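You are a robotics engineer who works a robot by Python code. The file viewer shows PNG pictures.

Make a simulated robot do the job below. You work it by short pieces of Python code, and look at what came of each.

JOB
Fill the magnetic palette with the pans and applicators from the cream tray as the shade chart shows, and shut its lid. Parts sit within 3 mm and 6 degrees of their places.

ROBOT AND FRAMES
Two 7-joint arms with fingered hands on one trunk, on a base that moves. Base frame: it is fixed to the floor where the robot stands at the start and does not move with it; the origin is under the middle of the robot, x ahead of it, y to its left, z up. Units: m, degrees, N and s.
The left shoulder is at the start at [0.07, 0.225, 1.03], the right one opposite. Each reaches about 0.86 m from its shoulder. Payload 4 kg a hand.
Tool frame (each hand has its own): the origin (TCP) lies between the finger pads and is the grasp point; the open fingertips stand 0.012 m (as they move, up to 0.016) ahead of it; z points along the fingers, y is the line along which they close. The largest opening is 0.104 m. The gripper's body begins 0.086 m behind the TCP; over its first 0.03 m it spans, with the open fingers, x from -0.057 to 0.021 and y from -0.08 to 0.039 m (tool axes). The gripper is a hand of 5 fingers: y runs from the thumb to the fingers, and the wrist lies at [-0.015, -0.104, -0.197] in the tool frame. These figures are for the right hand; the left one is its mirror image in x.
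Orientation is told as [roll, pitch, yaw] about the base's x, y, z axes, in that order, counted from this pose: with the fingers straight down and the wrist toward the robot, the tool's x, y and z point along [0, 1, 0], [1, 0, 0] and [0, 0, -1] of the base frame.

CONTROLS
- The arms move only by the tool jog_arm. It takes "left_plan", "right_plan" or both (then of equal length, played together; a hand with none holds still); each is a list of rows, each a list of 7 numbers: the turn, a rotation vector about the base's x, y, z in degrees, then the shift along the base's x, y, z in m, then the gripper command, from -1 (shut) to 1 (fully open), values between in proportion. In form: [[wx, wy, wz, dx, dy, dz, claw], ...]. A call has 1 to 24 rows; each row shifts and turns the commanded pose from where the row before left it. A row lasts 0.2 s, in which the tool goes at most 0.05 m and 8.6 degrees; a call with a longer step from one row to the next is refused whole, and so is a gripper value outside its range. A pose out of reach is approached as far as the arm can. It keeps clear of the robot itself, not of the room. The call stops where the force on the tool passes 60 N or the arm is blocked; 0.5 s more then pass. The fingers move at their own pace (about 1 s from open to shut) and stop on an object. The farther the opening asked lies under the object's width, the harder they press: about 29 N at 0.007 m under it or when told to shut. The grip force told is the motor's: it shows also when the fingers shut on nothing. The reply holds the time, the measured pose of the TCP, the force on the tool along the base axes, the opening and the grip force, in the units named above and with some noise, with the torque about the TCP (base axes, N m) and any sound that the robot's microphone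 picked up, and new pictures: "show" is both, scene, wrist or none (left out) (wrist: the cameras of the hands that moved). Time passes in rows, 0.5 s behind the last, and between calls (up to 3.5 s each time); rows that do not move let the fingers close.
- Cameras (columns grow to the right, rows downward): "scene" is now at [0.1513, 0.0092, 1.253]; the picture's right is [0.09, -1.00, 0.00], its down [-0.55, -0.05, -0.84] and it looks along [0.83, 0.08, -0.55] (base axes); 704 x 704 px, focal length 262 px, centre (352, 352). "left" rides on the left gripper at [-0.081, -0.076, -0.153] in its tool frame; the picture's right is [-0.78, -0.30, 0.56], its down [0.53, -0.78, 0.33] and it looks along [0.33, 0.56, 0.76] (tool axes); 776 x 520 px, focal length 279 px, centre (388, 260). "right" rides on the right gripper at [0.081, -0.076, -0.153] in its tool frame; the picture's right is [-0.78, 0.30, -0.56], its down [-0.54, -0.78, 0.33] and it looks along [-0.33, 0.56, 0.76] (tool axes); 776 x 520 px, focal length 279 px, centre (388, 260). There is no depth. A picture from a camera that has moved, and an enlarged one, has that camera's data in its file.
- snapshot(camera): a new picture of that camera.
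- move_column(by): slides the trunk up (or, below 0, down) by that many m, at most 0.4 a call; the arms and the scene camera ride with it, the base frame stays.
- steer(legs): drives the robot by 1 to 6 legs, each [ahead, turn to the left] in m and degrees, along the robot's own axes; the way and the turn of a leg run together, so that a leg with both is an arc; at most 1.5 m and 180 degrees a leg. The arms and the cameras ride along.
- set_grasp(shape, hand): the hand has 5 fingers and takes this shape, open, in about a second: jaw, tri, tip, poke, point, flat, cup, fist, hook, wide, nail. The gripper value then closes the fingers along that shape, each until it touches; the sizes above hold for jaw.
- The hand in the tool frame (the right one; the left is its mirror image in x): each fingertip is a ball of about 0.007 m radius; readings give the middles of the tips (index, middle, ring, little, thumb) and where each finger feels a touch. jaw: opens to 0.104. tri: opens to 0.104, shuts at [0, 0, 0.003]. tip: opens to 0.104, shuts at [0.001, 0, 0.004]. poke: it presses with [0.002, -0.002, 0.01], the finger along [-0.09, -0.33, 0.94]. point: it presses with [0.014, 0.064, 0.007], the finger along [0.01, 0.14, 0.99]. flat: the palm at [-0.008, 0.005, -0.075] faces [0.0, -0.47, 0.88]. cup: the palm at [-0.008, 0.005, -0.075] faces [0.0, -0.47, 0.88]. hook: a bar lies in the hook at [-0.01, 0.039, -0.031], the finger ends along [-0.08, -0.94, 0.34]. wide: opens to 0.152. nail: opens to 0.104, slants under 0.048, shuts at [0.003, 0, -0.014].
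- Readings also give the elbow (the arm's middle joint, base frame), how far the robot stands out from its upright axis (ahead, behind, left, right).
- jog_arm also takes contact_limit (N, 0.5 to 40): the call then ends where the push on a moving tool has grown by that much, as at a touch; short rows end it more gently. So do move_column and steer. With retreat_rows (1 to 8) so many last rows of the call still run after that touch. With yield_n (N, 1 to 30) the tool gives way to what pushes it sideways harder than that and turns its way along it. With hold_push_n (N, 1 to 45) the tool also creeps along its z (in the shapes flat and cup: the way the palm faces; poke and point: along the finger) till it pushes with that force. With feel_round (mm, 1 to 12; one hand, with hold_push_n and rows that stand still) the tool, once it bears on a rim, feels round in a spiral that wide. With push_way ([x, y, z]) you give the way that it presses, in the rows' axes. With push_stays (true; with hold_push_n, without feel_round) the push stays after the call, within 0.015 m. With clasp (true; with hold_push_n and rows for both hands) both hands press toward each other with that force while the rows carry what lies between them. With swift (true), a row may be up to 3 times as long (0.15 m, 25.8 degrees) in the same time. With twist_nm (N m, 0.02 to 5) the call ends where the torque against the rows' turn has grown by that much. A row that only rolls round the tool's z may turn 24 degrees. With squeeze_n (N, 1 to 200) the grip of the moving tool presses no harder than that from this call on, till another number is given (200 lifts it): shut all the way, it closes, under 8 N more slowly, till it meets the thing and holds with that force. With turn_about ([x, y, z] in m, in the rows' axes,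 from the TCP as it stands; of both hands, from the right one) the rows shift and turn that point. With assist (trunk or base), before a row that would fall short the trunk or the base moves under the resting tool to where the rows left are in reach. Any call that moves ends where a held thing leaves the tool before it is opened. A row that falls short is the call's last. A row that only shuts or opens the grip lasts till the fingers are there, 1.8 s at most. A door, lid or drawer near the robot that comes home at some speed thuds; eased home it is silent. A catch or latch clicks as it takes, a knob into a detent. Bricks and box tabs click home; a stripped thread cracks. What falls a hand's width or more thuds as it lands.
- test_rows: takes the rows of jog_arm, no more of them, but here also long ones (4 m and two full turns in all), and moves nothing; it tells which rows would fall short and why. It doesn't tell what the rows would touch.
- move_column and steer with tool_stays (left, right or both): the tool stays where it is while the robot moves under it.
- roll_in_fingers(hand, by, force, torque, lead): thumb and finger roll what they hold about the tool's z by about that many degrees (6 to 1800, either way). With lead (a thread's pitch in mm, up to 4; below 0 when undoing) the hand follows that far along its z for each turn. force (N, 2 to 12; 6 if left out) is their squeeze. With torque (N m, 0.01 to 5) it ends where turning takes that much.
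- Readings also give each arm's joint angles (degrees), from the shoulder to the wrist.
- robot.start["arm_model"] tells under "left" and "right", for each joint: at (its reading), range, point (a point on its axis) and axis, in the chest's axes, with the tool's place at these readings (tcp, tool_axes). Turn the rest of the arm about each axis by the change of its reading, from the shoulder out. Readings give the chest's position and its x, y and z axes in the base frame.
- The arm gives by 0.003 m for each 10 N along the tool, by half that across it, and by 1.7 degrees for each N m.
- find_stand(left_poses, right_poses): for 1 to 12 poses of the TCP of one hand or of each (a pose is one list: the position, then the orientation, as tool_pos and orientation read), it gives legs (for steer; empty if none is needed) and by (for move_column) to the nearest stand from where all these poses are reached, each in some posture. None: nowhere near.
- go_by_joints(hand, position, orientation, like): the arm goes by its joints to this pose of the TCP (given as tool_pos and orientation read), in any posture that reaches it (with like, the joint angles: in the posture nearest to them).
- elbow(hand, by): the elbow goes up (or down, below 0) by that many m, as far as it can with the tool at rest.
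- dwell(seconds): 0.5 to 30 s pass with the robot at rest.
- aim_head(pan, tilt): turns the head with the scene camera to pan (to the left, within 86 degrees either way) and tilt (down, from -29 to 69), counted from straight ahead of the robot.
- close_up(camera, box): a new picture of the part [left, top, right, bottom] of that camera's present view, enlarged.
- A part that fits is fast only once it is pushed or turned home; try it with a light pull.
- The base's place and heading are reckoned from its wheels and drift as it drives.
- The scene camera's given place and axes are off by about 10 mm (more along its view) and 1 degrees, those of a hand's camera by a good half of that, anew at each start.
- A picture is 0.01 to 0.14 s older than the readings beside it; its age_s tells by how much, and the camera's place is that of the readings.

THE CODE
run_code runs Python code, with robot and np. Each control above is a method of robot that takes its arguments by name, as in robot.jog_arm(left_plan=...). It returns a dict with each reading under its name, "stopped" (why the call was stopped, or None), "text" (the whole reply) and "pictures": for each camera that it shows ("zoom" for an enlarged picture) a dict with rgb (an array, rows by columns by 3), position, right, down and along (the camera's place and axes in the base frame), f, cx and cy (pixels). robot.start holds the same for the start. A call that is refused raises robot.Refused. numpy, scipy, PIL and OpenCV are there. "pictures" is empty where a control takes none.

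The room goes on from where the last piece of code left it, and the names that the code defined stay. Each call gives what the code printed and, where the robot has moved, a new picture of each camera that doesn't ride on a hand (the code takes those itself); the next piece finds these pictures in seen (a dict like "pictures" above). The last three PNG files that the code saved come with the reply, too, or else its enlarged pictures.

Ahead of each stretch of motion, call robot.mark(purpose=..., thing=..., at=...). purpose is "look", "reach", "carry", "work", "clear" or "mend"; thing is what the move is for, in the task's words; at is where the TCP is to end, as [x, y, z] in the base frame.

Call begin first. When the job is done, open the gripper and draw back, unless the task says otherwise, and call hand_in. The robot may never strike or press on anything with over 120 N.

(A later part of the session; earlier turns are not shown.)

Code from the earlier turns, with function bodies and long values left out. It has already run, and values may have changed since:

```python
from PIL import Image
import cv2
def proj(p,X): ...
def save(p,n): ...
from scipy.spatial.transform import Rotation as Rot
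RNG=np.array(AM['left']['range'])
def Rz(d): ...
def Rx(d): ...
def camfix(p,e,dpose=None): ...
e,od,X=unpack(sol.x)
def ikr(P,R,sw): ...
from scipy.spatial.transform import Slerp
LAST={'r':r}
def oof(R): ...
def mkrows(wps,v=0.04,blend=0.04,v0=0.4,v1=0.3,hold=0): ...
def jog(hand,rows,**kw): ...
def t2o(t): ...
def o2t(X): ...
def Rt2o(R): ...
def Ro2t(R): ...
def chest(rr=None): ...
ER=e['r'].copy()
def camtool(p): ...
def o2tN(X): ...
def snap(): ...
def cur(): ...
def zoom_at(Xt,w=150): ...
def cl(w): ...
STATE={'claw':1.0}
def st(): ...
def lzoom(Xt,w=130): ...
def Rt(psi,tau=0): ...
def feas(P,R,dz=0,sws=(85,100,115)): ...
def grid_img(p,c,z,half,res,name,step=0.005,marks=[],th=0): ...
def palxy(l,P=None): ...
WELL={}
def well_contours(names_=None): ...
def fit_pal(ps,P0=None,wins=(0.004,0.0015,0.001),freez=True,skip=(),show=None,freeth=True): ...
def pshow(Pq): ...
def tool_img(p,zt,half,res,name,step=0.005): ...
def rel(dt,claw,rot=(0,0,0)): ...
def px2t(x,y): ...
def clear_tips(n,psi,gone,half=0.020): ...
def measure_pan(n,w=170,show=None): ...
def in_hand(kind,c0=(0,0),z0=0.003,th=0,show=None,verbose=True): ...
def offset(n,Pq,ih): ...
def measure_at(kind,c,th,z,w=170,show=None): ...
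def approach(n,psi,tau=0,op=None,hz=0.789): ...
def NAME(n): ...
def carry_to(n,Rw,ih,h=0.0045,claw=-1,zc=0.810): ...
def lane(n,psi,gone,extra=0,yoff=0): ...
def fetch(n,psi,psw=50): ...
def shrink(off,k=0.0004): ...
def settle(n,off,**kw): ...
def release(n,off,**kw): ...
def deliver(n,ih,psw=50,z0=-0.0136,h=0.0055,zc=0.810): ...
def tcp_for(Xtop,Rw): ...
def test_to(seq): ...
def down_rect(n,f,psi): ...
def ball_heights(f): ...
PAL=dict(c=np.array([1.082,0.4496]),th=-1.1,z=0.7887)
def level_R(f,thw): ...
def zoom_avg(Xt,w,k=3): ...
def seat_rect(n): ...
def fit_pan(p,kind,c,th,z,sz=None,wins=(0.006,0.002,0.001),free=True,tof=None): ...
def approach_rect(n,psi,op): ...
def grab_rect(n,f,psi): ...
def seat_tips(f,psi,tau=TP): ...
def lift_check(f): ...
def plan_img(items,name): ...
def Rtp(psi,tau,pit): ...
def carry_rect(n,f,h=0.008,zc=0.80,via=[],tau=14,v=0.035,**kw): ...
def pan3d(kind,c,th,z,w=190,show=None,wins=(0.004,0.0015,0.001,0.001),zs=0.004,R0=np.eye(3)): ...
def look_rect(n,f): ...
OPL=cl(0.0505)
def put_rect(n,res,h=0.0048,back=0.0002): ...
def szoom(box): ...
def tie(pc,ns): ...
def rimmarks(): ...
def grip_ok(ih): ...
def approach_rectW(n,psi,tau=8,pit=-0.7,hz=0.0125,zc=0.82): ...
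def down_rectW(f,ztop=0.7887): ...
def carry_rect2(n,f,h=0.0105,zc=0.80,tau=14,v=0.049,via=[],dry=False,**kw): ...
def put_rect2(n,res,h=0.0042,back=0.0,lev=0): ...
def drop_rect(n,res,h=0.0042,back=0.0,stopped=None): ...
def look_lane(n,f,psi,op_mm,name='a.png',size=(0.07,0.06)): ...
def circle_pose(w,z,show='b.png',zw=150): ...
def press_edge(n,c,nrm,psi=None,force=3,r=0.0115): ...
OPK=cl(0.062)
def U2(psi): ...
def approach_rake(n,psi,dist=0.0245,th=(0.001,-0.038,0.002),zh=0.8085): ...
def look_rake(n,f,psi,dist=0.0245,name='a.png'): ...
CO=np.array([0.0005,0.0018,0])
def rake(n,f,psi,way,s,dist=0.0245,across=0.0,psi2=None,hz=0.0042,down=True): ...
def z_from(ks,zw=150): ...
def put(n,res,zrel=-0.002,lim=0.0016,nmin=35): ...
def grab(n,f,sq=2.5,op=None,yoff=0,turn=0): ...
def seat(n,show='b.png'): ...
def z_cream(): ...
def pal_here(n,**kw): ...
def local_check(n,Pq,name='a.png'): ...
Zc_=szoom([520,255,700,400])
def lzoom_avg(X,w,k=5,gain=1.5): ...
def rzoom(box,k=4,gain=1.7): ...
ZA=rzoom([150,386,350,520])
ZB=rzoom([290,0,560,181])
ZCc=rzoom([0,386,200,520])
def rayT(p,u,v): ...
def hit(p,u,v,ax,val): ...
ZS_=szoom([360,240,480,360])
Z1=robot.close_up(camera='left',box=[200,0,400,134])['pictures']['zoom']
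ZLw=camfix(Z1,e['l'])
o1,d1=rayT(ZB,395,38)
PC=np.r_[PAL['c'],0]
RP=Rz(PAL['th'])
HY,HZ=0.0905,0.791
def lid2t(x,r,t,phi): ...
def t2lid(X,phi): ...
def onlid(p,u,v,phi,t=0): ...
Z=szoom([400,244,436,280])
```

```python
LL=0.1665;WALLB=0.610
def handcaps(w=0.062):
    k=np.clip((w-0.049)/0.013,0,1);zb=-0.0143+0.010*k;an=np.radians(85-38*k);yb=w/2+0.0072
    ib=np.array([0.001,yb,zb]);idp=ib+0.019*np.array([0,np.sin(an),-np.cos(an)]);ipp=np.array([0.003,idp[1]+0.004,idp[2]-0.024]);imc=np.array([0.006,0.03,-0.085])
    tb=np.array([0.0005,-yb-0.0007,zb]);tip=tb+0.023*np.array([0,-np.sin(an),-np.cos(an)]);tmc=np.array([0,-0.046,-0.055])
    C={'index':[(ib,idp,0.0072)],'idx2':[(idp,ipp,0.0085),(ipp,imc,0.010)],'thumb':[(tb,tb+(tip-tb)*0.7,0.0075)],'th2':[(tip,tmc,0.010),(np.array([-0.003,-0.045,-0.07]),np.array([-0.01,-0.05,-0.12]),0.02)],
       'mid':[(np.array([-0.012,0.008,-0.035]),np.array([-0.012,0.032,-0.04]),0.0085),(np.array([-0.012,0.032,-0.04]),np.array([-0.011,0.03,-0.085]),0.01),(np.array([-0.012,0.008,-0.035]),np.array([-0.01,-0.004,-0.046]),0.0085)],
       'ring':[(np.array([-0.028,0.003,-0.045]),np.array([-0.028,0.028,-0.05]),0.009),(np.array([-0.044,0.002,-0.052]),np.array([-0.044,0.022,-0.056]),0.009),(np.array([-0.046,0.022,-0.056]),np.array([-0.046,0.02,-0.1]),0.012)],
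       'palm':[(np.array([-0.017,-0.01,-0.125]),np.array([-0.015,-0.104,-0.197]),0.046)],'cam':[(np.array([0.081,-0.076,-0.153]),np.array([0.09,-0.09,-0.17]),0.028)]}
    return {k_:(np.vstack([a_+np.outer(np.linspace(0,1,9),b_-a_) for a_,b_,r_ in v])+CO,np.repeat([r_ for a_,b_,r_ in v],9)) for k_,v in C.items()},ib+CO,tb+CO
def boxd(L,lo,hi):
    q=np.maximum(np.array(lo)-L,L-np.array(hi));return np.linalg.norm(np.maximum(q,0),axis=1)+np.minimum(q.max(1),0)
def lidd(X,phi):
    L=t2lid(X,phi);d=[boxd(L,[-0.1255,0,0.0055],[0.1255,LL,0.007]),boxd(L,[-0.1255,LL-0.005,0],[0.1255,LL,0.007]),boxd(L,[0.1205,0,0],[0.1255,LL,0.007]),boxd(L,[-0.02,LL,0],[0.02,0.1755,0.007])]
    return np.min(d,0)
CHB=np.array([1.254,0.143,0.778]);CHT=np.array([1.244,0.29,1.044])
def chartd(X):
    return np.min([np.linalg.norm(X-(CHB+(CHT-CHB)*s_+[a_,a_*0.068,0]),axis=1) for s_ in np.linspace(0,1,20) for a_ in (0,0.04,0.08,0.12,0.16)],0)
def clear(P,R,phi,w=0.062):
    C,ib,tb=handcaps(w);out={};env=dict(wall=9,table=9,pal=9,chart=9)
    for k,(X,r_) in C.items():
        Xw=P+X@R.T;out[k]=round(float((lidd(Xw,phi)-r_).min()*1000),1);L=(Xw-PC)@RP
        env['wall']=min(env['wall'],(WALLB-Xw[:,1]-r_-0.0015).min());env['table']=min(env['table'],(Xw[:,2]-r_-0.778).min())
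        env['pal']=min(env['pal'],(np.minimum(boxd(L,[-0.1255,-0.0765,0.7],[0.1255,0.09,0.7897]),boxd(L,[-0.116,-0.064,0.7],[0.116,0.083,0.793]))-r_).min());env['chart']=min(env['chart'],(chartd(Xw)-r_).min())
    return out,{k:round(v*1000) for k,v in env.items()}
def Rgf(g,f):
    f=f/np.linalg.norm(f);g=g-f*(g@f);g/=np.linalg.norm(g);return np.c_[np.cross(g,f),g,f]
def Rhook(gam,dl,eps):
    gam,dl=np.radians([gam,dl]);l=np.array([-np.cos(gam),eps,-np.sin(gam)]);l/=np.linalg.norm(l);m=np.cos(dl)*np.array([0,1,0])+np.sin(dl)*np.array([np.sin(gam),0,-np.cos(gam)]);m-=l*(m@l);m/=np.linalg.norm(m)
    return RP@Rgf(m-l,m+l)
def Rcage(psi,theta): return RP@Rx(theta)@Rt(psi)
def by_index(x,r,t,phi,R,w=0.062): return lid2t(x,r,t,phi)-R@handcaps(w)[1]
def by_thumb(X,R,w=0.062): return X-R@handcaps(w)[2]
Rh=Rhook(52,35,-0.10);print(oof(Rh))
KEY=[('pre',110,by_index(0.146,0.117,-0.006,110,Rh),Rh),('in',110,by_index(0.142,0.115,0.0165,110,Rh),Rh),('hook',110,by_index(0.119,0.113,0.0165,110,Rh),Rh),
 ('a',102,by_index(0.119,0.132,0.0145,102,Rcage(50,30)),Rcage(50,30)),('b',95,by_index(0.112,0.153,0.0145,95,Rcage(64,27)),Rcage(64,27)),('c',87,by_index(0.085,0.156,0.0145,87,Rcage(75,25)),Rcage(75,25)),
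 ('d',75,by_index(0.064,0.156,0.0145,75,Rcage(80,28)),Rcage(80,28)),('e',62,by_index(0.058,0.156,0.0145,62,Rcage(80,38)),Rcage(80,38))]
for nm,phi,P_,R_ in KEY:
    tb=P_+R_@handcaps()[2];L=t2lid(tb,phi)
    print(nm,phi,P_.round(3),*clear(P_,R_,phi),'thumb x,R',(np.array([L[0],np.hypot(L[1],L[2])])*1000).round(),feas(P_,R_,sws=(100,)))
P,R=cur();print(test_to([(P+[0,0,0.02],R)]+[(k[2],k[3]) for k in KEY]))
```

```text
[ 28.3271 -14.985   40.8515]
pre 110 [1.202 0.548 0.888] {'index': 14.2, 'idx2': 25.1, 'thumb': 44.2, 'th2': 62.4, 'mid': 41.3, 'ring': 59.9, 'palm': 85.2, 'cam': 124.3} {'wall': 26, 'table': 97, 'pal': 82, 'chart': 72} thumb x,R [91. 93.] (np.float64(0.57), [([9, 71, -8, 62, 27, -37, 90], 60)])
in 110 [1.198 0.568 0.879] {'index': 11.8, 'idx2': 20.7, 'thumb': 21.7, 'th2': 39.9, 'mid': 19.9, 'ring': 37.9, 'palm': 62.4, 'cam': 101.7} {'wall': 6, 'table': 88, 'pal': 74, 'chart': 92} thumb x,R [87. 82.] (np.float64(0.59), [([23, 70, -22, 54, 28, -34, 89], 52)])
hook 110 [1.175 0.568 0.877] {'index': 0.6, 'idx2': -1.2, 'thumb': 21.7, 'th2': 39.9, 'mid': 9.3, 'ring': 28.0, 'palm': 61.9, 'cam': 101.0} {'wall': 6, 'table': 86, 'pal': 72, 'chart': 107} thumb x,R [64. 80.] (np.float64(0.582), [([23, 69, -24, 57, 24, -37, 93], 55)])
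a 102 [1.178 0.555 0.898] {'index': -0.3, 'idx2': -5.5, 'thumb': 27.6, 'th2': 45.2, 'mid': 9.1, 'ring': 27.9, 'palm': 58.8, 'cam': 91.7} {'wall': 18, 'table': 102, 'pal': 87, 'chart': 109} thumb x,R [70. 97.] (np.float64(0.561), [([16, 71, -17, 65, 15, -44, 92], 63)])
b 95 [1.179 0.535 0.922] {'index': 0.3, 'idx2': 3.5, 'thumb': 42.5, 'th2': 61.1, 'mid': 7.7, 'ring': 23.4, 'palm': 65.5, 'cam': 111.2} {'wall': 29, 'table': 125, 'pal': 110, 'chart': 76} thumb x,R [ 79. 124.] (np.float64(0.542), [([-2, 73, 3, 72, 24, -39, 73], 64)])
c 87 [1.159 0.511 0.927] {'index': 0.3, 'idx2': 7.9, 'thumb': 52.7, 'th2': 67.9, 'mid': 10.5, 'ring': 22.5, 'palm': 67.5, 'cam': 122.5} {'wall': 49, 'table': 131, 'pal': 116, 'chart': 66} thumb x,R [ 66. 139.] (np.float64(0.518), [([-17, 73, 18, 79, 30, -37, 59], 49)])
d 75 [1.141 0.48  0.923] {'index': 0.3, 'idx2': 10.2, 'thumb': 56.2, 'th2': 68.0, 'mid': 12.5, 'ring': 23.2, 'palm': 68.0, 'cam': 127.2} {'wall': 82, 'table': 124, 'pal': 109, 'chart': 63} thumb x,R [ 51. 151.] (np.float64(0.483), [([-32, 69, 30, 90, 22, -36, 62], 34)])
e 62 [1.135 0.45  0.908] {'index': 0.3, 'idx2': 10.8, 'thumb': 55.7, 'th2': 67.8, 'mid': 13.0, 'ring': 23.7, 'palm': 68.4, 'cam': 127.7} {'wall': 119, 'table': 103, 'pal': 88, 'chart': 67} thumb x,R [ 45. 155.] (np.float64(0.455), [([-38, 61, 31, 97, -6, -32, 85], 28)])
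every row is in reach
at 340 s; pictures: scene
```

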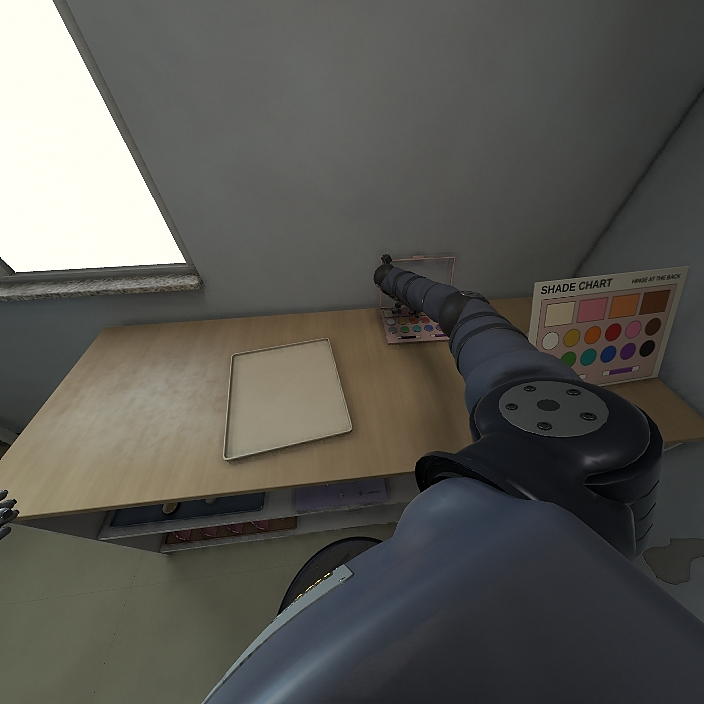

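```python
def arm_clear(P,R,sws=(85,100,115,130)):
    c,A=chest();out=[]
    for sw in sws:
        ss=[s for s in ikr(A.T@(t2o(P)-c),A.T@Rt2o(R),sw) if s[0][1]<100 and abs(s[0][2])<120]
        if not ss: out.append(None);continue
        E=o2t(c+A@ss[0][2]);W=o2t(c+A@ss[0][3]);X=W+np.outer(np.linspace(0,1,15),E-W);out.append(round((chartd(X).min()-0.052)*1000))
    return out
def lid_contact(P,R,w,lo,hi,parts=('index','idx2')):
    C,_,_=handcaps(w);X=np.vstack([C[k][0] for k in parts]);r_=np.concatenate([C[k][1] for k in parts]);Xw=P+X@R.T
    for phi in np.arange(lo,hi,0.25):
        d=lidd(Xw,phi)-r_
        if d.min()<0: return phi,int(d.argmin())
    return None,None
Rh=Rhook(44,35,-0.10);print(oof(Rh))
Ra=Rot.from_matrix([Rh,Rcage(58,28)]);Ra=Slerp([0,1],Ra)(0.3).as_matrix()
KEY=[('pre',110,by_index(0.146,0.117,-0.006,110,Rh),Rh),('in',110,by_index(0.141,0.115,0.0165,110,Rh),Rh),('hook',110,by_index(0.122,0.113,0.0165,110,Rh),Rh),
 ('a',102,by_index(0.123,0.134,0.0145,102,Ra),Ra),('b',95,by_index(0.119,0.155,0.0145,95,Rcage(56,28)),Rcage(56,28)),('c',87,by_index(0.088,0.157,0.0145,87,Rcage(72,25)),Rcage(72,25)),
 ('d',75,by_index(0.062,0.156,0.0145,75,Rcage(79,28)),Rcage(79,28)),('e',62,by_index(0.055,0.156,0.0145,62,Rcage(80,36)),Rcage(80,36))]
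for i in range(len(KEY)-1):
    S_=Slerp([0,1],Rot.from_matrix([KEY[i][3],KEY[i+1][3]]))
    for s_ in (0,0.33,0.67)+((1,) if i==len(KEY)-2 else ()):
        P_=KEY[i][2]*(1-s_)+KEY[i+1][2]*s_;R_=S_(s_).as_matrix();phi=KEY[i][1]*(1-s_)+KEY[i+1][1]*s_
        cl_,env=clear(P_,R_,phi);print(KEY[i][0],s_,'%.0f'%phi,list(cl_.values()),env,lid_contact(P_,R_,0.062,phi-6,110.1),arm_clear(P_,R_) if s_ in(0,1) else '')
P,R=cur();print(test_to([(P+[0,0,0.02],R)]+[(k[2],k[3]) for k in KEY]))
print(o2t(LAST['r']['right_elbow']))
```

```text
[33.7319 -8.9786 39.7271]
pre 0 110 [14.2, 26.8, 46.8, 65.5, 42.8, 60.5, 87.0, 134.9] {'wall': 26, 'table': 105, 'pal': 90, 'chart': 60} (None, None) [8, 9, 14, 20]
pre 0.33 110 [11.6, 24.2, 39.4, 58.1, 35.6, 53.1, 79.4, 127.7] {'wall': 19, 'table': 102, 'pal': 87, 'chart': 67} (None, None) 
pre 0.67 110 [10.1, 22.5, 31.8, 50.4, 27.9, 45.5, 71.6, 120.0] {'wall': 12, 'table': 99, 'pal': 84, 'chart': 74} (None, None) 
in 0 110 [11.0, 21.7, 24.3, 43.0, 20.6, 38.2, 64.0, 112.5] {'wall': 6, 'table': 96, 'pal': 81, 'chart': 81} (None, None) [17, 18, 23, 30]
in 0.33 110 [6.0, 15.7, 24.3, 43.0, 17.8, 35.3, 62.9, 111.3] {'wall': 6, 'table': 95, 'pal': 81, 'chart': 84} (None, None) 
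in 0.67 110 [2.7, 9.7, 24.3, 43.0, 14.1, 32.4, 62.1, 110.3] {'wall': 6, 'table': 94, 'pal': 80, 'chart': 88} (None, None) 
hook 0 110 [1.7, 4.1, 24.3, 43.0, 10.6, 29.6, 61.7, 109.6] {'wall': 6, 'table': 94, 'pal': 80, 'chart': 92} (None, None) [29, 31, 36, 44]
hook 0.33 107 [0.6, 3.6, 27.2, 45.7, 11.3, 30.7, 60.9, 109.4] {'wall': 10, 'table': 101, 'pal': 86, 'chart': 89} (np.float64(107.85999999999999), 2) 
hook 0.67 105 [0.1, 3.4, 29.5, 47.8, 11.3, 31.0, 60.0, 109.4] {'wall': 14, 'table': 108, 'pal': 93, 'chart': 85} (np.float64(104.89), 2) 
a 0 102 [0.3, 3.4, 31.2, 49.3, 10.5, 30.4, 59.8, 109.7] {'wall': 17, 'table': 115, 'pal': 100, 'chart': 83} (np.float64(102.25), 1) [31, 31, 35, 42]
a 0.33 100 [-0.3, 0.9, 33.5, 51.5, 9.3, 29.2, 61.5, 108.3] {'wall': 22, 'table': 119, 'pal': 104, 'chart': 84} (np.float64(99.69), 0) 
a 0.67 97 [-0.3, 0.0, 35.7, 53.5, 7.7, 27.2, 63.7, 106.7] {'wall': 26, 'table': 124, 'pal': 109, 'chart': 86} (np.float64(97.31), 0) 
b 0 95 [0.3, 3.1, 37.3, 55.1, 9.3, 26.9, 66.2, 104.9] {'wall': 30, 'table': 129, 'pal': 114, 'chart': 88} (np.float64(95.25), 0) [45, 44, 47, 54]
b 0.33 92 [0.5, 5.0, 42.5, 60.5, 9.4, 24.0, 66.7, 109.4] {'wall': 36, 'table': 130, 'pal': 115, 'chart': 81} (np.float64(92.60999999999999), 0) 
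b 0.67 90 [0.5, 6.7, 47.4, 64.4, 10.1, 23.3, 67.4, 114.6] {'wall': 42, 'table': 131, 'pal': 116, 'chart': 75} (np.float64(89.89), 0) 
c 0 87 [0.3, 8.2, 51.6, 66.8, 11.5, 23.7, 68.3, 120.0] {'wall': 49, 'table': 132, 'pal': 117, 'chart': 71} (np.float64(87.25), 0) [43, 42, 44, 49]
c 0.33 83 [0.4, 8.6, 53.7, 67.3, 11.0, 22.8, 67.6, 121.5] {'wall': 60, 'table': 129, 'pal': 114, 'chart': 68} (np.float64(83.28999999999999), 0) 
c 0.67 79 [0.3, 9.3, 55.7, 67.5, 11.3, 22.7, 67.5, 123.7] {'wall': 71, 'table': 127, 'pal': 112, 'chart': 67} (np.float64(79.21), 0) 
d 0 75 [0.3, 10.1, 56.0, 67.9, 12.4, 23.3, 68.1, 126.6] {'wall': 82, 'table': 124, 'pal': 109, 'chart': 68} (np.float64(75.25), 0) [54, 55, 57, 60]
d 0.33 71 [0.3, 10.3, 56.0, 67.4, 12.0, 22.7, 67.5, 126.4] {'wall': 94, 'table': 118, 'pal': 103, 'chart': 67} (np.float64(70.96), 0) 
d 0.67 66 [0.3, 10.6, 55.8, 67.4, 12.3, 23.0, 67.7, 126.9] {'wall': 106, 'table': 112, 'pal': 97, 'chart': 68} (np.float64(66.53999999999999), 0) 
d 1 62 [0.3, 11.2, 55.4, 67.2, 13.3, 24.1, 68.7, 128.0] {'wall': 118, 'table': 105, 'pal': 90, 'chart': 69} (np.float64(62.25), 0) [67, 68, 69, 71]
every row is in reach
[1.0316 0.1699 1.0643]
at 340 s; pictures: scene
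```

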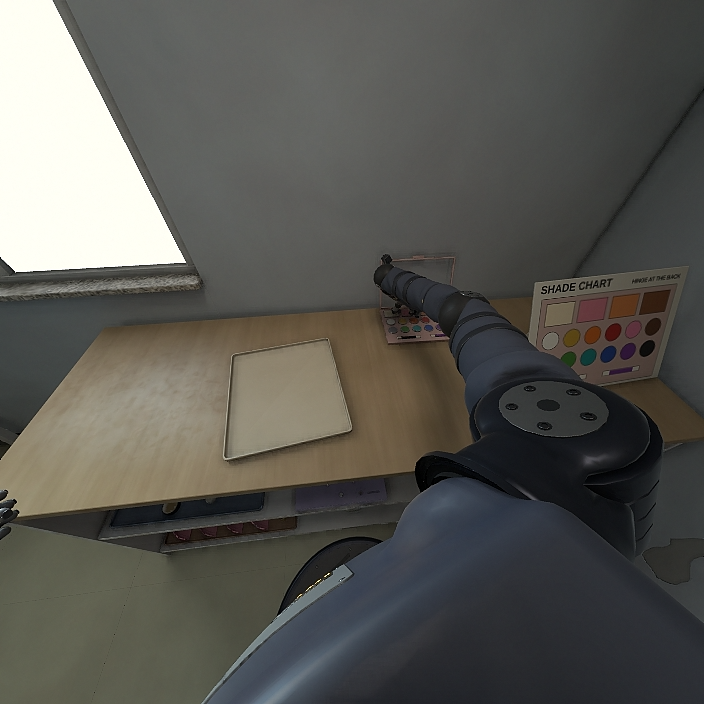

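```python
for gam,dl,eps in [(44,35,-0.1),(44,45,-0.1),(44,52,-0.1),(38,48,-0.1),(50,45,-0.15),(50,50,-0.15),(44,48,-0.18)]:
    R_=Rhook(gam,dl,eps);print((gam,dl,eps),oof(R_).round(0))
    for x,r_,t_ in [(0.143,0.117,0.0),(0.123,0.113,0.0165)]:
        P_=by_index(x,r_,t_,110,R_);cl_,env=clear(P_,R_,110);print('   ',list(cl_.values()),env['wall'],arm_clear(P_,R_),feas(P_,R_,sws=(100,))[1])
```

```text
(44, 35, -0.1) [34. -9. 40.]
    [10.3, 22.9, 40.8, 59.5, 36.2, 53.8, 80.6, 128.9] 20 [11, 12, 17, 23] [([11, 72, -10, 58, 38, -34, 86], 56)]
    [1.8, 5.0, 24.3, 43.0, 11.1, 30.1, 61.8, 109.7] 6 [29, 30, 35, 43] [([22, 70, -22, 55, 36, -33, 88], 53)]
(44, 45, -0.1) [27. -5. 34.]
    [10.3, 23.0, 36.8, 53.8, 33.6, 51.9, 72.8, 110.2] 21 [38, 36, 38, 45] [([29, 72, -27, 55, 39, -46, 88], 53)]
    [1.8, 5.0, 20.3, 37.3, 9.3, 28.9, 55.6, 93.1] 6 [54, 53, 56, 64] [([39, 69, -37, 51, 38, -45, 90], 49)]
(44, 52, -0.1) [23. -3. 29.]
    [10.3, 23.0, 33.2, 48.6, 31.5, 50.0, 67.1, 98.6] 21 [59, 55, 56, 61] [([44, 70, -41, 50, 40, -53, 88], 48)]
    [1.8, 5.0, 16.7, 32.1, 7.9, 27.8, 50.2, 83.0] 6 [75, 73, 75, 81] [([51, 67, -48, 45, 40, -52, 89], 43)]
(38, 48, -0.1) [29.  1. 32.]
    [10.3, 24.2, 37.7, 54.3, 33.8, 51.9, 71.7, 116.1] 21 [39, 36, 36, 40] [([36, 73, -33, 51, 48, -47, 85], 49)]
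    [2.0, 6.4, 21.2, 37.8, 9.4, 29.0, 53.5, 97.8] 6 [54, 52, 53, 59] [([45, 69, -42, 47, 47, -46, 86], 45)]
(50, 45, -0.15) [22. -9. 36.]
    [10.3, 21.4, 37.4, 54.0, 32.1, 51.3, 70.3, 101.0] 20 [46, 44, 46, 53] [([32, 71, -30, 55, 35, -48, 86], 53)]
    [1.9, 2.8, 20.9, 37.5, 8.3, 28.1, 53.5, 84.5] 5 [61, 60, 64, 72] [([41, 68, -39, 51, 34, -47, 87], 49)]
(50, 50, -0.15) [19. -8. 33.]
    [10.3, 21.5, 34.7, 50.2, 30.5, 49.8, 66.4, 91.6] 20 [60, 57, 59, 65] [([42, 70, -40, 51, 35, -53, 86], 49)]
    [1.9, 1.5, 18.2, 33.7, 7.4, 27.3, 49.5, 75.7] 5 [76, 75, 77, 85] [([49, 66, -47, 46, 35, -52, 87], 44)]
(44, 48, -0.18) [23. -3. 35.]
    [10.3, 22.7, 39.6, 56.0, 32.5, 51.4, 68.2, 105.9] 19 [47, 43, 43, 48] [([40, 72, -37, 50, 45, -50, 80], 48)]
    [2.2, 5.6, 23.1, 39.5, 7.9, 27.9, 50.7, 89.3] 5 [62, 60, 61, 66] [([48, 68, -45, 46, 45, -49, 81], 44)]
at 340 s; pictures: none, as the robot has not moved
```

```python
Rh=Rhook(44,47,-0.12);Rb_=Rcage(52,25)
Ra=Slerp([0,1],Rot.from_matrix([Rh,Rb_]))(0.35).as_matrix()
def keys():
    return [('pre',110,by_index(0.144,0.117,-0.003,110,Rh),Rh),('in',110,by_index(0.140,0.115,0.0165,110,Rh),Rh),('hook',110,by_index(0.122,0.113,0.0165,110,Rh),Rh),
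 ('a',102,by_index(0.1235,0.135,0.0145,102,Ra),Ra),('b',95,by_index(0.119,0.156,0.0145,95,Rb_),Rb_),('c',87,by_index(0.088,0.157,0.0145,87,Rcage(70,24)),Rcage(70,24)),
 ('d',75,by_index(0.062,0.156,0.0145,75,Rcage(79,28)),Rcage(79,28)),('e',62,by_index(0.055,0.156,0.0145,62,Rcage(80,36)),Rcage(80,36))]
KEY=keys()
P,R=cur();wp=[(P+[0.004,-0.002,0.024],R,OPL),(KEY[0][2],KEY[0][3],OPK)]
W=[(t2o(P),Rt2o(R),STATE['claw'])]+[(t2o(p),Rt2o(R_),c) for p,R_,c in wp]
rows,Pk,Rk=mkrows(W,v=0.036,blend=0.03,v0=0.3,v1=0.25);okk=True
for p,R_,rw in zip(Pk[1:],Rk[1:],rows):
    cl_,env=clear(o2t(p),Ro2t(R_),110,(rw[6]+1)*0.052);ac=arm_clear(o2t(p),Ro2t(R_),(100,));print(o2t(p).round(3),min(cl_.values()),min(cl_,key=cl_.get),env,ac)
    okk&=min(cl_.values())>7 and env['wall']>12 and env['pal']>3
t=robot.test_rows(right_plan=rows)['text'];print(t[:40],okk)
if okk and t.startswith('every'):
    robot.mark(purpose='reach',thing='palette lid',at=t2o(KEY[2][2]).tolist())
    r=jog('right',rows);STATE['claw']=OPK;st();print(o2t(r['right_elbow']))
    p_=snap();q_=dict(p_);q_['rgb']=np.clip(p_['rgb']*1.5,0,255).astype(np.uint8);save(q_,'a.png')
    pl=robot.snapshot(camera='left')['pictures']['left'];save(lzoom_avg([1.17,0.55,0.90],130),'b.png')
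```

```text
[1.054 0.514 0.799] 18.7 cam {'wall': 19, 'table': 26, 'pal': 11, 'chart': 250} [182]
[1.06  0.514 0.815] 29.1 cam {'wall': 21, 'table': 42, 'pal': 27, 'chart': 238} [171]
[1.081 0.52  0.828] 31.8 idx2 {'wall': 30, 'table': 54, 'pal': 39, 'chart': 219} [148]
[1.101 0.526 0.84 ] 26.0 idx2 {'wall': 38, 'table': 64, 'pal': 49, 'chart': 201} [129]
[1.122 0.532 0.852] 20.4 idx2 {'wall': 45, 'table': 75, 'pal': 60, 'chart': 183} [109]
[1.143 0.538 0.864] 11.7 idx2 {'wall': 48, 'table': 85, 'pal': 70, 'chart': 163} [90]
[1.164 0.544 0.876] 4.6 index {'wall': 38, 'table': 95, 'pal': 80, 'chart': 141} [70]
[1.179 0.549 0.885] 1.0 index {'wall': 30, 'table': 103, 'pal': 88, 'chart': 122} [54]
[1.19  0.552 0.891] 7.2 index {'wall': 25, 'table': 108, 'pal': 93, 'chart': 110} [45]
[1.195 0.553 0.894] 11.5 index {'wall': 23, 'table': 110, 'pal': 96, 'chart': 105} [39]
every row is in reach
right fingertips a False
at 340 s; pictures: scene
```

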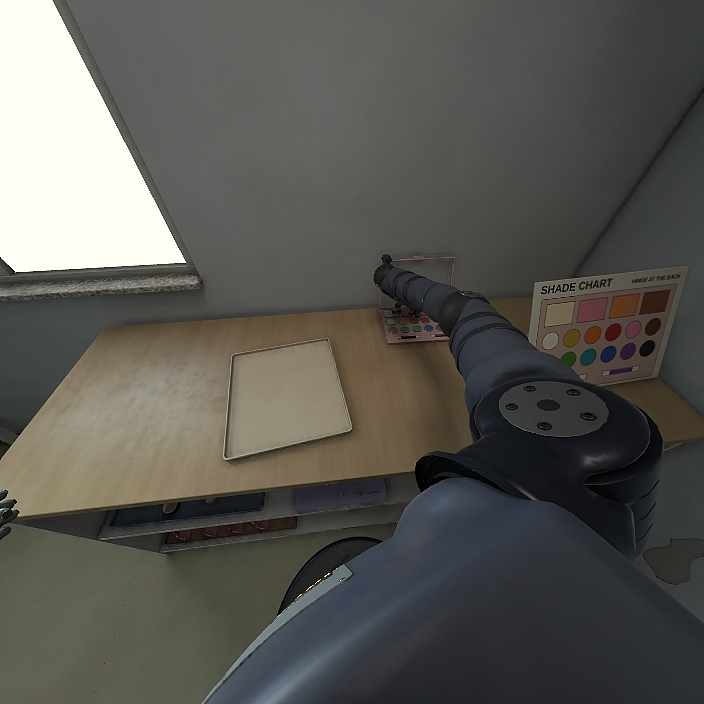

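```python
P,R=cur();Rv=Slerp([0,1],Rot.from_matrix([R,Rh]))(0.9).as_matrix()
wp=[(P+[0.004,-0.002,0.024],R,OPL),(by_index(0.134,0.110,-0.027,110,Rv),Rv,OPK),(KEY[0][2],KEY[0][3],OPK)]
W=[(t2o(P),Rt2o(R),STATE['claw'])]+[(t2o(p),Rt2o(R_),c) for p,R_,c in wp]
rows,Pk,Rk=mkrows(W,v=0.036,blend=0.03,v0=0.3,v1=0.22);okk=True
for p,R_,rw in zip(Pk[1:],Rk[1:],rows):
    cl_,env=clear(o2t(p),Ro2t(R_),110,(rw[6]+1)*0.052);ac=arm_clear(o2t(p),Ro2t(R_),(100,));print(o2t(p).round(3),min(cl_.values()),min(cl_,key=cl_.get),env,ac)
    okk&=min(cl_.values())>9 and env['wall']>12 and env['pal']>3 and ac[0]>28
t=robot.test_rows(right_plan=rows)['text'];print(t[:22],okk)
if okk and t.startswith('every'):
    robot.mark(purpose='reach',thing='palette lid',at=t2o(KEY[2][2]).tolist())
    r=jog('right',rows);STATE['claw']=OPK;st();print(o2t(r['right_elbow']))
    p_=snap();q_=dict(p_);q_['rgb']=np.clip(p_['rgb']*1.5,0,255).astype(np.uint8);save(q_,'a.png')
    pl=robot.snapshot(camera='left')['pictures']['left'];save(lzoom_avg([1.17,0.55,0.90],130),'b.png')
```

```text
[1.054 0.514 0.799] 18.8 cam {'wall': 19, 'table': 27, 'pal': 12, 'chart': 250} [182]
[1.061 0.514 0.816] 30.3 cam {'wall': 22, 'table': 43, 'pal': 28, 'chart': 237} [169]
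[1.082 0.517 0.831] 35.8 index {'wall': 34, 'table': 56, 'pal': 41, 'chart': 214} [144]
[1.104 0.52  0.845] 33.5 idx2 {'wall': 46, 'table': 69, 'pal': 54, 'chart': 193} [123]
[1.126 0.523 0.859] 31.3 idx2 {'wall': 56, 'table': 81, 'pal': 66, 'chart': 171} [103]
[1.148 0.526 0.873] 24.2 idx2 {'wall': 60, 'table': 93, 'pal': 78, 'chart': 148} [83]
[1.169 0.529 0.887] 21.3 index {'wall': 53, 'table': 105, 'pal': 90, 'chart': 123} [62]
[1.184 0.535 0.895] 17.0 index {'wall': 44, 'table': 112, 'pal': 97, 'chart': 107} [47]
[1.192 0.547 0.895] 11.3 index {'wall': 30, 'table': 111, 'pal': 96, 'chart': 105} [41]
[1.195 0.553 0.894] 11.5 index {'wall': 23, 'table': 110, 'pal': 96, 'chart': 105} [39]
every row is in reach
 True
P [1.1919 0.552  0.8959] o [25.37 -3.99 32.79] F [-0.7, 0.4, -0.3] w 0.0614 g 0.1 tips [0.0001, 0.0387, -0.0038] [0.001, -0.0388, -0.0051] q [ 53.  77. -63.  54.  50. -44.  94.] t 342.0
[1.1696 0.1074 1.1283]
at 342 s; pictures: scene, a.png, b.png
```

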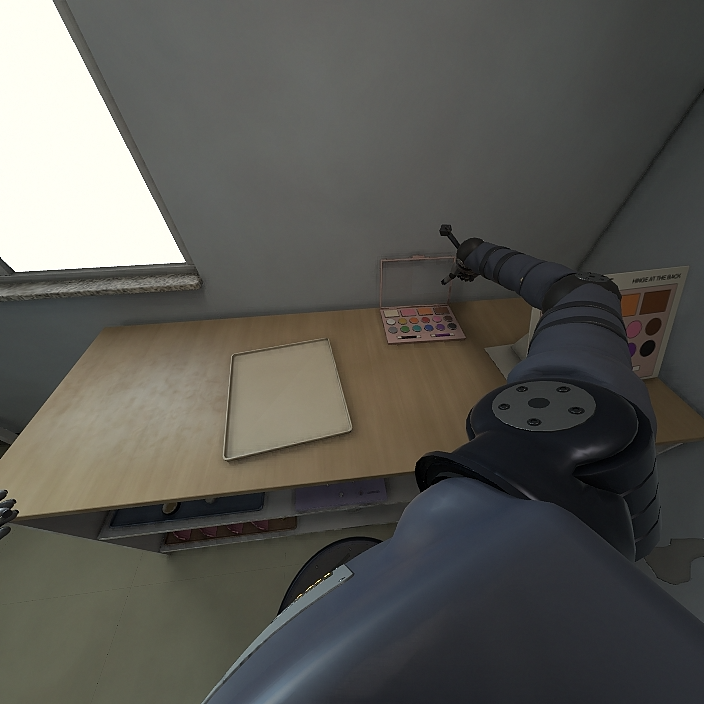

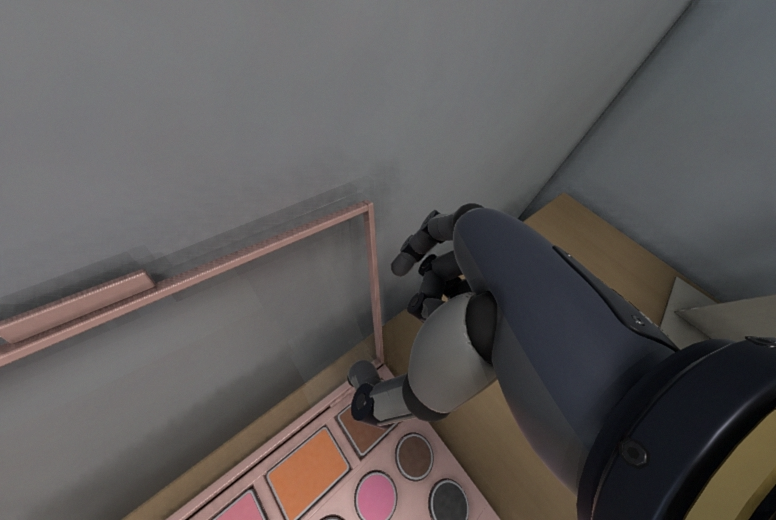

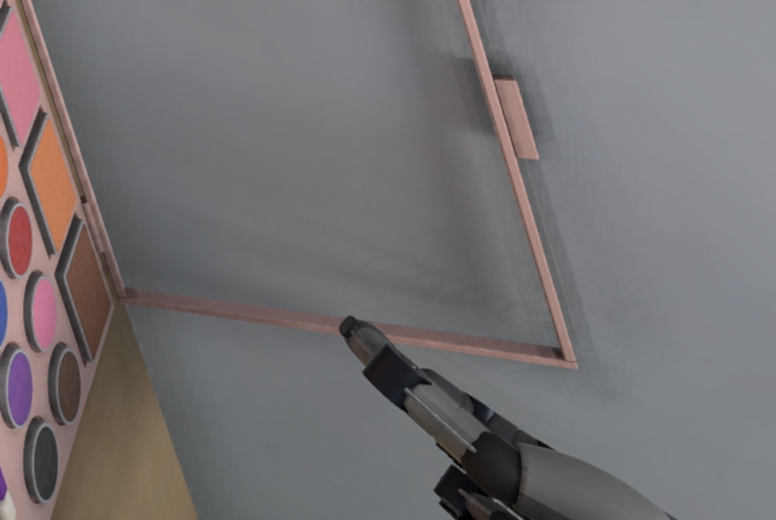

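```python
SHF=np.zeros(3)
def overlay(pc,phi,name,w=0.062,hand=True):
    im=pc['rgb'].copy();P,R=camtool(pc) if False else cur()
    def pr(X): return tuple(int(round(v)) for v in proj(pc,t2o(X)))
    for t_,col in ((0,(255,0,0)),(0.007,(0,255,255))):
        for a_,b_ in [((0.1255,0),(0.1255,LL)),((0.1255,LL),(-0.1255,LL)),((0.02,LL),(0.02,0.1755)),((0.02,0.1755),(-0.02,0.1755))]:
            for s_ in np.linspace(0,1,30): cv2.circle(im,pr(lid2t(a_[0]+(b_[0]-a_[0])*s_,a_[1]+(b_[1]-a_[1])*s_,t_,phi)+SHF),1,col,-1)
    if hand:
        C,_,_=handcaps(w);o=o2t(pc['position'])
        for k in ('index','idx2','thumb','mid'):
            X,r_=C[k]
            for i in range(len(X)):
                if i%9 in (0,8):
                    Xw=P+R@X[i];dpt=(t2o(Xw)-np.array(pc['position']))@np.array(pc['along']);cv2.circle(im,pr(Xw),int(r_[i]*pc['f']/dpt),(0,255,0),1)
    Image.fromarray(im).save(name)
snap();ZD=rzoom([270,185,540,366],gain=1.5);overlay(ZD,110,'a.png')
Z=szoom([378,285,472,355]);Z['rgb']=np.clip(Z['rgb']*1.4,0,255).astype(np.uint8);save(Z,'b.png')
for k in ('pink','black','brown'):
    c2,n2=circle_pose(palxy(WELL[k][1]),0.7925,show=None,zw=130);print(k,(c2-np.r_[palxy(WELL[k][1]),0.7924])*1000)
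```

```text
c [1.1412 0.4677 0.7932] tilt [-0.4 -0.2] high side dir [ 0.5  -0.87] 79 0.028
pink [-1.1963 -0.7882  0.8324]
c [1.1807 0.4275 0.7938] tilt [-2.3 -3.4] high side dir [ 0.83 -0.56] 28 0.079
black [-0.8699 -0.2175  1.3707]
c [1.1814 0.4669 0.7928] tilt [-0.1  0.2] high side dir [-0.95 -0.32] 90 0.025
brown [-0.9279 -0.7508  0.426 ]
at 342 s; pictures: a.png, b.png
```

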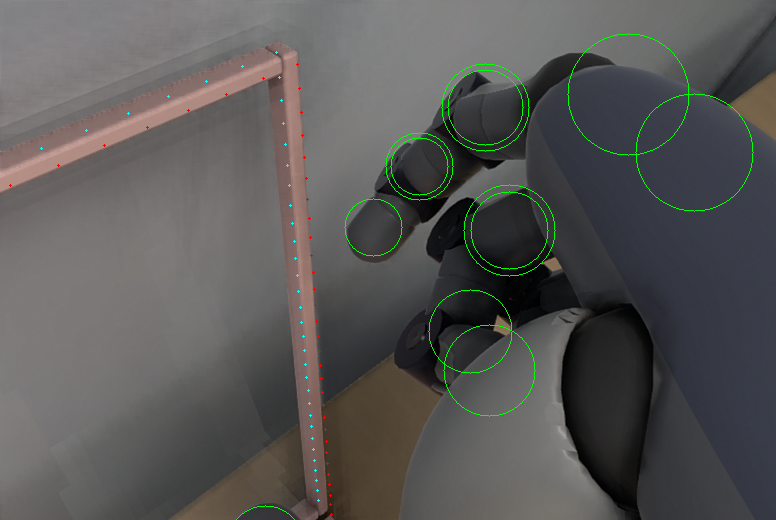

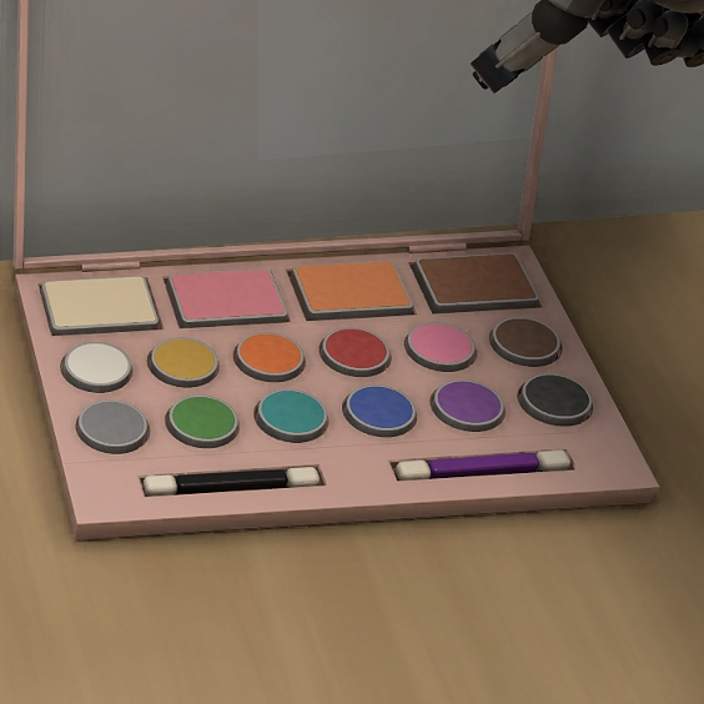

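```python
P,R=cur()
def tool_hit(p,u,v,x):
    o,d=rayT(p,u,v);o=R.T@(o-P)-CO;d=R.T@d;return (o+d*(x-o[0])/d[0]).round(4)
for nm,uv_,xs in [('mid DIP',(413,340),(-0.003,-0.005)),('mid PIP',(452,228),(-0.003,-0.005)),('idx DIP',(397,160),(0.007,0.009)),('idx PIP',(462,95),(0.009,0.011)),('idx ball',(375,234),(0.0001,))]:
    print(nm,[tool_hit(ZD,*uv_,x) for x in xs])
print(LAST['r']['right_fingertips'])
```

```text
mid DIP [array([-0.003 ,  0.0023, -0.0296]), array([-0.005 ,  0.0041, -0.0265])]
mid PIP [array([-0.003 ,  0.0295, -0.0323]), array([-0.005 ,  0.032 , -0.0293])]
idx DIP [array([ 0.007 ,  0.0497, -0.0167]), array([ 0.009 ,  0.0462, -0.0206])]
idx PIP [array([ 0.009 ,  0.0555, -0.0402]), array([ 0.011 ,  0.0517, -0.0436])]
idx ball [array([ 0.0001,  0.0365, -0.0049])]
[[0.0001, 0.0387, -0.0038], [-0.0091, -0.0042, -0.0471], [-0.0253, -0.0078, -0.0553], [-0.0364, -0.008, -0.0622], [0.001, -0.0388, -0.0051]]
at 342 s; pictures: none, as the robot has not moved
```

```python
LT=0.0078
def handcaps(w=0.062):
    k=np.clip((w-0.049)/0.013,0,1);zb=-0.0143+0.010*k;an=np.radians(85-42*k);yb=w/2+0.0072
    ib=np.array([0.0002,yb-0.0015,zb-0.0003]);idp=ib+0.018*np.array([0,np.sin(an),-np.cos(an)]);ipp=np.array([0.003,idp[1]+0.005,idp[2]-0.024]);imc=np.array([0.006,0.03,-0.085])
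    tb=np.array([0.0005,-yb-0.0007,zb]);tip=tb+0.023*np.array([0,-np.sin(an),-np.cos(an)]);tmc=np.array([0,-0.046,-0.055]);A_=np.array
    C={'index':[(ib,idp,0.0072)],'idx2':[(idp,ipp,0.0085),(ipp,imc,0.010)],'thumb':[(tb,tb+(tip-tb)*0.7,0.0075)],'th2':[(tip,tmc,0.010),(A_([-0.003,-0.045,-0.07]),A_([-0.01,-0.05,-0.12]),0.02)],
       'mid':[(A_([-0.0105,0.003,-0.029]),A_([-0.0105,0.030,-0.032]),0.0088),(A_([-0.0105,0.030,-0.032]),A_([-0.011,0.03,-0.08]),0.01),(A_([-0.0105,0.003,-0.029]),A_([-0.01,-0.004,-0.046]),0.0085)],
       'ring':[(A_([-0.027,0.0,-0.038]),A_([-0.027,0.026,-0.041]),0.009),(A_([-0.041,0.0,-0.046]),A_([-0.043,0.02,-0.05]),0.009),(A_([-0.046,0.022,-0.05]),A_([-0.046,0.02,-0.1]),0.012)],
       'palm':[(A_([-0.017,-0.01,-0.125]),A_([-0.015,-0.104,-0.197]),0.046)],'cam':[(A_([0.081,-0.076,-0.153]),A_([0.09,-0.09,-0.17]),0.028)]}
    return {k_:(np.vstack([a_+np.outer(np.linspace(0,1,9),b_-a_) for a_,b_,r_ in v])+CO,np.repeat([r_ for a_,b_,r_ in v],9)) for k_,v in C.items()},ib+CO,tb+CO
def lidd(X,phi):
    L=t2lid(X,phi);d=[boxd(L,[-0.1255,0,0.0058],[0.1255,LL,LT]),boxd(L,[-0.1255,LL-0.005,0],[0.1255,LL,LT]),boxd(L,[0.1205,0,0],[0.1255,LL,LT]),boxd(L,[-0.02,LL,0.002],[0.02,0.1755,LT])]
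    return np.min(d,0)
PC=np.r_[PAL['c'],0]+[-0.001,-0.0008,0.0006]
TC=LT+0.0073
def keys():
    return [('in',110,by_index(0.140,0.115,TC+0.002,110,Rh),Rh),('hook',110,by_index(0.122,0.113,TC+0.002,110,Rh),Rh),
 ('a',102,by_index(0.1235,0.137,TC,102,Ra),Ra),('b',95,by_index(0.120,0.158,TC,95,Rb_),Rb_),('c',87,by_index(0.088,0.159,TC,87,Rcage(70,25)),Rcage(70,25)),
 ('d',75,by_index(0.062,0.159,TC,75,Rcage(79,29)),Rcage(79,29)),('e',62,by_index(0.055,0.159,TC,62,Rcage(80,38)),Rcage(80,38))]
KEY=keys()
def plan(kk,v,blend,v0=0.4,v1=0.3,claws=None):
    P,R=cur();W=[(t2o(P),Rt2o(R),STATE['claw'])]+[(t2o(k[2]),Rt2o(k[3]),STATE['claw'] if claws is None else claws[i]) for i,k in enumerate(kk)]
    return mkrows(W,v=v,blend=blend,v0=v0,v1=v1)
def report(rows,Pk,Rk,phi0):
    phi=phi0
    for p,R_,rw in zip(Pk[1:],Rk[1:],rows):
        P_,R_=o2t(p),Ro2t(R_);w_=(rw[6]+1)*0.052;c_,i_=lid_contact(P_,R_,w_,max(phi-16,0),phi+0.1)
        if c_ is not None: phi=c_-0.25
        cl_,env=clear(P_,R_,phi,w_);tb=t2lid(P_+R_@handcaps(w_)[2],phi);ib=t2lid(P_+R_@handcaps(w_)[1],phi)
        print('%.1f'%phi,i_,'idx',(ib*1000).round(),list(cl_.values())[:6],list(env.values()),'thumb x,R',(np.array([tb[0],np.hypot(tb[1],tb[2])])*1000).round(),arm_clear(P_,R_,(100,)))
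    return phi
rows,Pk,Rk=plan(KEY[:4],0.0105,0.008);print(len(rows));report(rows,Pk,Rk,110);print(robot.test_rows(right_plan=rows)['text'][:22])
```

```text
19
110.0 None idx [141. 116.  -1.] [8.4, 20.0, 37.0, 53.7, 25.7, 44.7] [23, 110, 95, 109] thumb x,R [ 78. 104.] [43]
110.0 None idx [141. 116.   6.] [8.0, 19.3, 30.1, 46.8, 20.0, 38.2] [17, 107, 92, 114] thumb x,R [ 78. 101.] [44]
110.0 None idx [139. 115.  14.] [7.6, 17.7, 21.5, 38.3, 11.5, 29.7] [9, 104, 90, 120] thumb x,R [76. 98.] [48]
110.0 None idx [131. 114.  17.] [3.9, 11.2, 18.8, 35.5, 5.5, 23.9] [7, 102, 88, 127] thumb x,R [69. 96.] [53]
94.8 25 idx [124. 106.  45.] [30.5, 0.2, -5.7, 8.3, -9.3, -6.3] [8, 102, 89, 131] thumb x,R [61. 97.] [57]
94.8 None idx [122. 112.  43.] [27.9, 1.0, -2.2, 12.0, -9.7, -5.1] [9, 106, 92, 129] thumb x,R [ 61. 100.] [57]
94.8 None idx [123. 118.  40.] [24.8, 3.5, 1.9, 16.3, -9.5, -2.0] [12, 111, 97, 126] thumb x,R [ 62. 105.] [56]
94.8 None idx [123. 125.  37.] [21.6, 6.2, 5.9, 20.6, -9.2, 0.8] [14, 117, 101, 124] thumb x,R [ 64. 111.] [55]
94.8 None idx [123. 131.  34.] [18.5, 8.9, 9.9, 24.7, -10.6, 3.7] [17, 122, 106, 121] thumb x,R [ 65. 116.] [54]
94.8 None idx [123. 136.  31.] [16.1, 10.5, 13.2, 28.2, -11.3, 5.7] [19, 125, 109, 119] thumb x,R [ 66. 119.] [54]
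94.8 None idx [123. 139.  29.] [14.1, 11.3, 16.0, 31.2, -10.2, 7.2] [20, 126, 111, 117] thumb x,R [ 67. 121.] [54]
94.8 None idx [123. 142.  27.] [12.1, 11.2, 18.7, 34.2, -9.4, 8.5] [22, 128, 112, 115] thumb x,R [ 68. 122.] [54]
94.8 None idx [122. 145.  25.] [10.1, 9.6, 21.5, 37.1, -8.7, 9.8] [23, 129, 114, 113] thumb x,R [ 69. 124.] [53]
94.8 None idx [122. 148.  23.] [8.1, 8.1, 24.2, 40.1, -8.9, 11.3] [25, 131, 115, 111] thumb x,R [ 70. 126.] [53]
94.8 None idx [121. 150.  21.] [6.1, 6.7, 26.9, 43.0, -6.6, 12.9] [27, 133, 117, 109] thumb x,R [ 71. 128.] [52]
94.8 None idx [121. 153.  19.] [4.1, 5.3, 29.6, 45.9, -3.2, 15.0] [28, 134, 119, 107] thumb x,R [ 72. 130.] [52]
94.8 None idx [120. 156.  18.] [2.5, 4.4, 31.7, 47.8, -0.6, 16.8] [30, 135, 120, 106] thumb x,R [ 72. 131.] [52]
94.8 None idx [120. 157.  16.] [1.4, 4.2, 33.1, 49.1, 1.3, 18.2] [31, 136, 121, 104] thumb x,R [ 73. 132.] [52]
94.8 None idx [120. 158.  16.] [0.8, 4.2, 33.9, 49.8, 2.4, 18.9] [31, 137, 121, 104] thumb x,R [ 73. 133.] [52]
every row is in reach
at 342 s; pictures: scene
```

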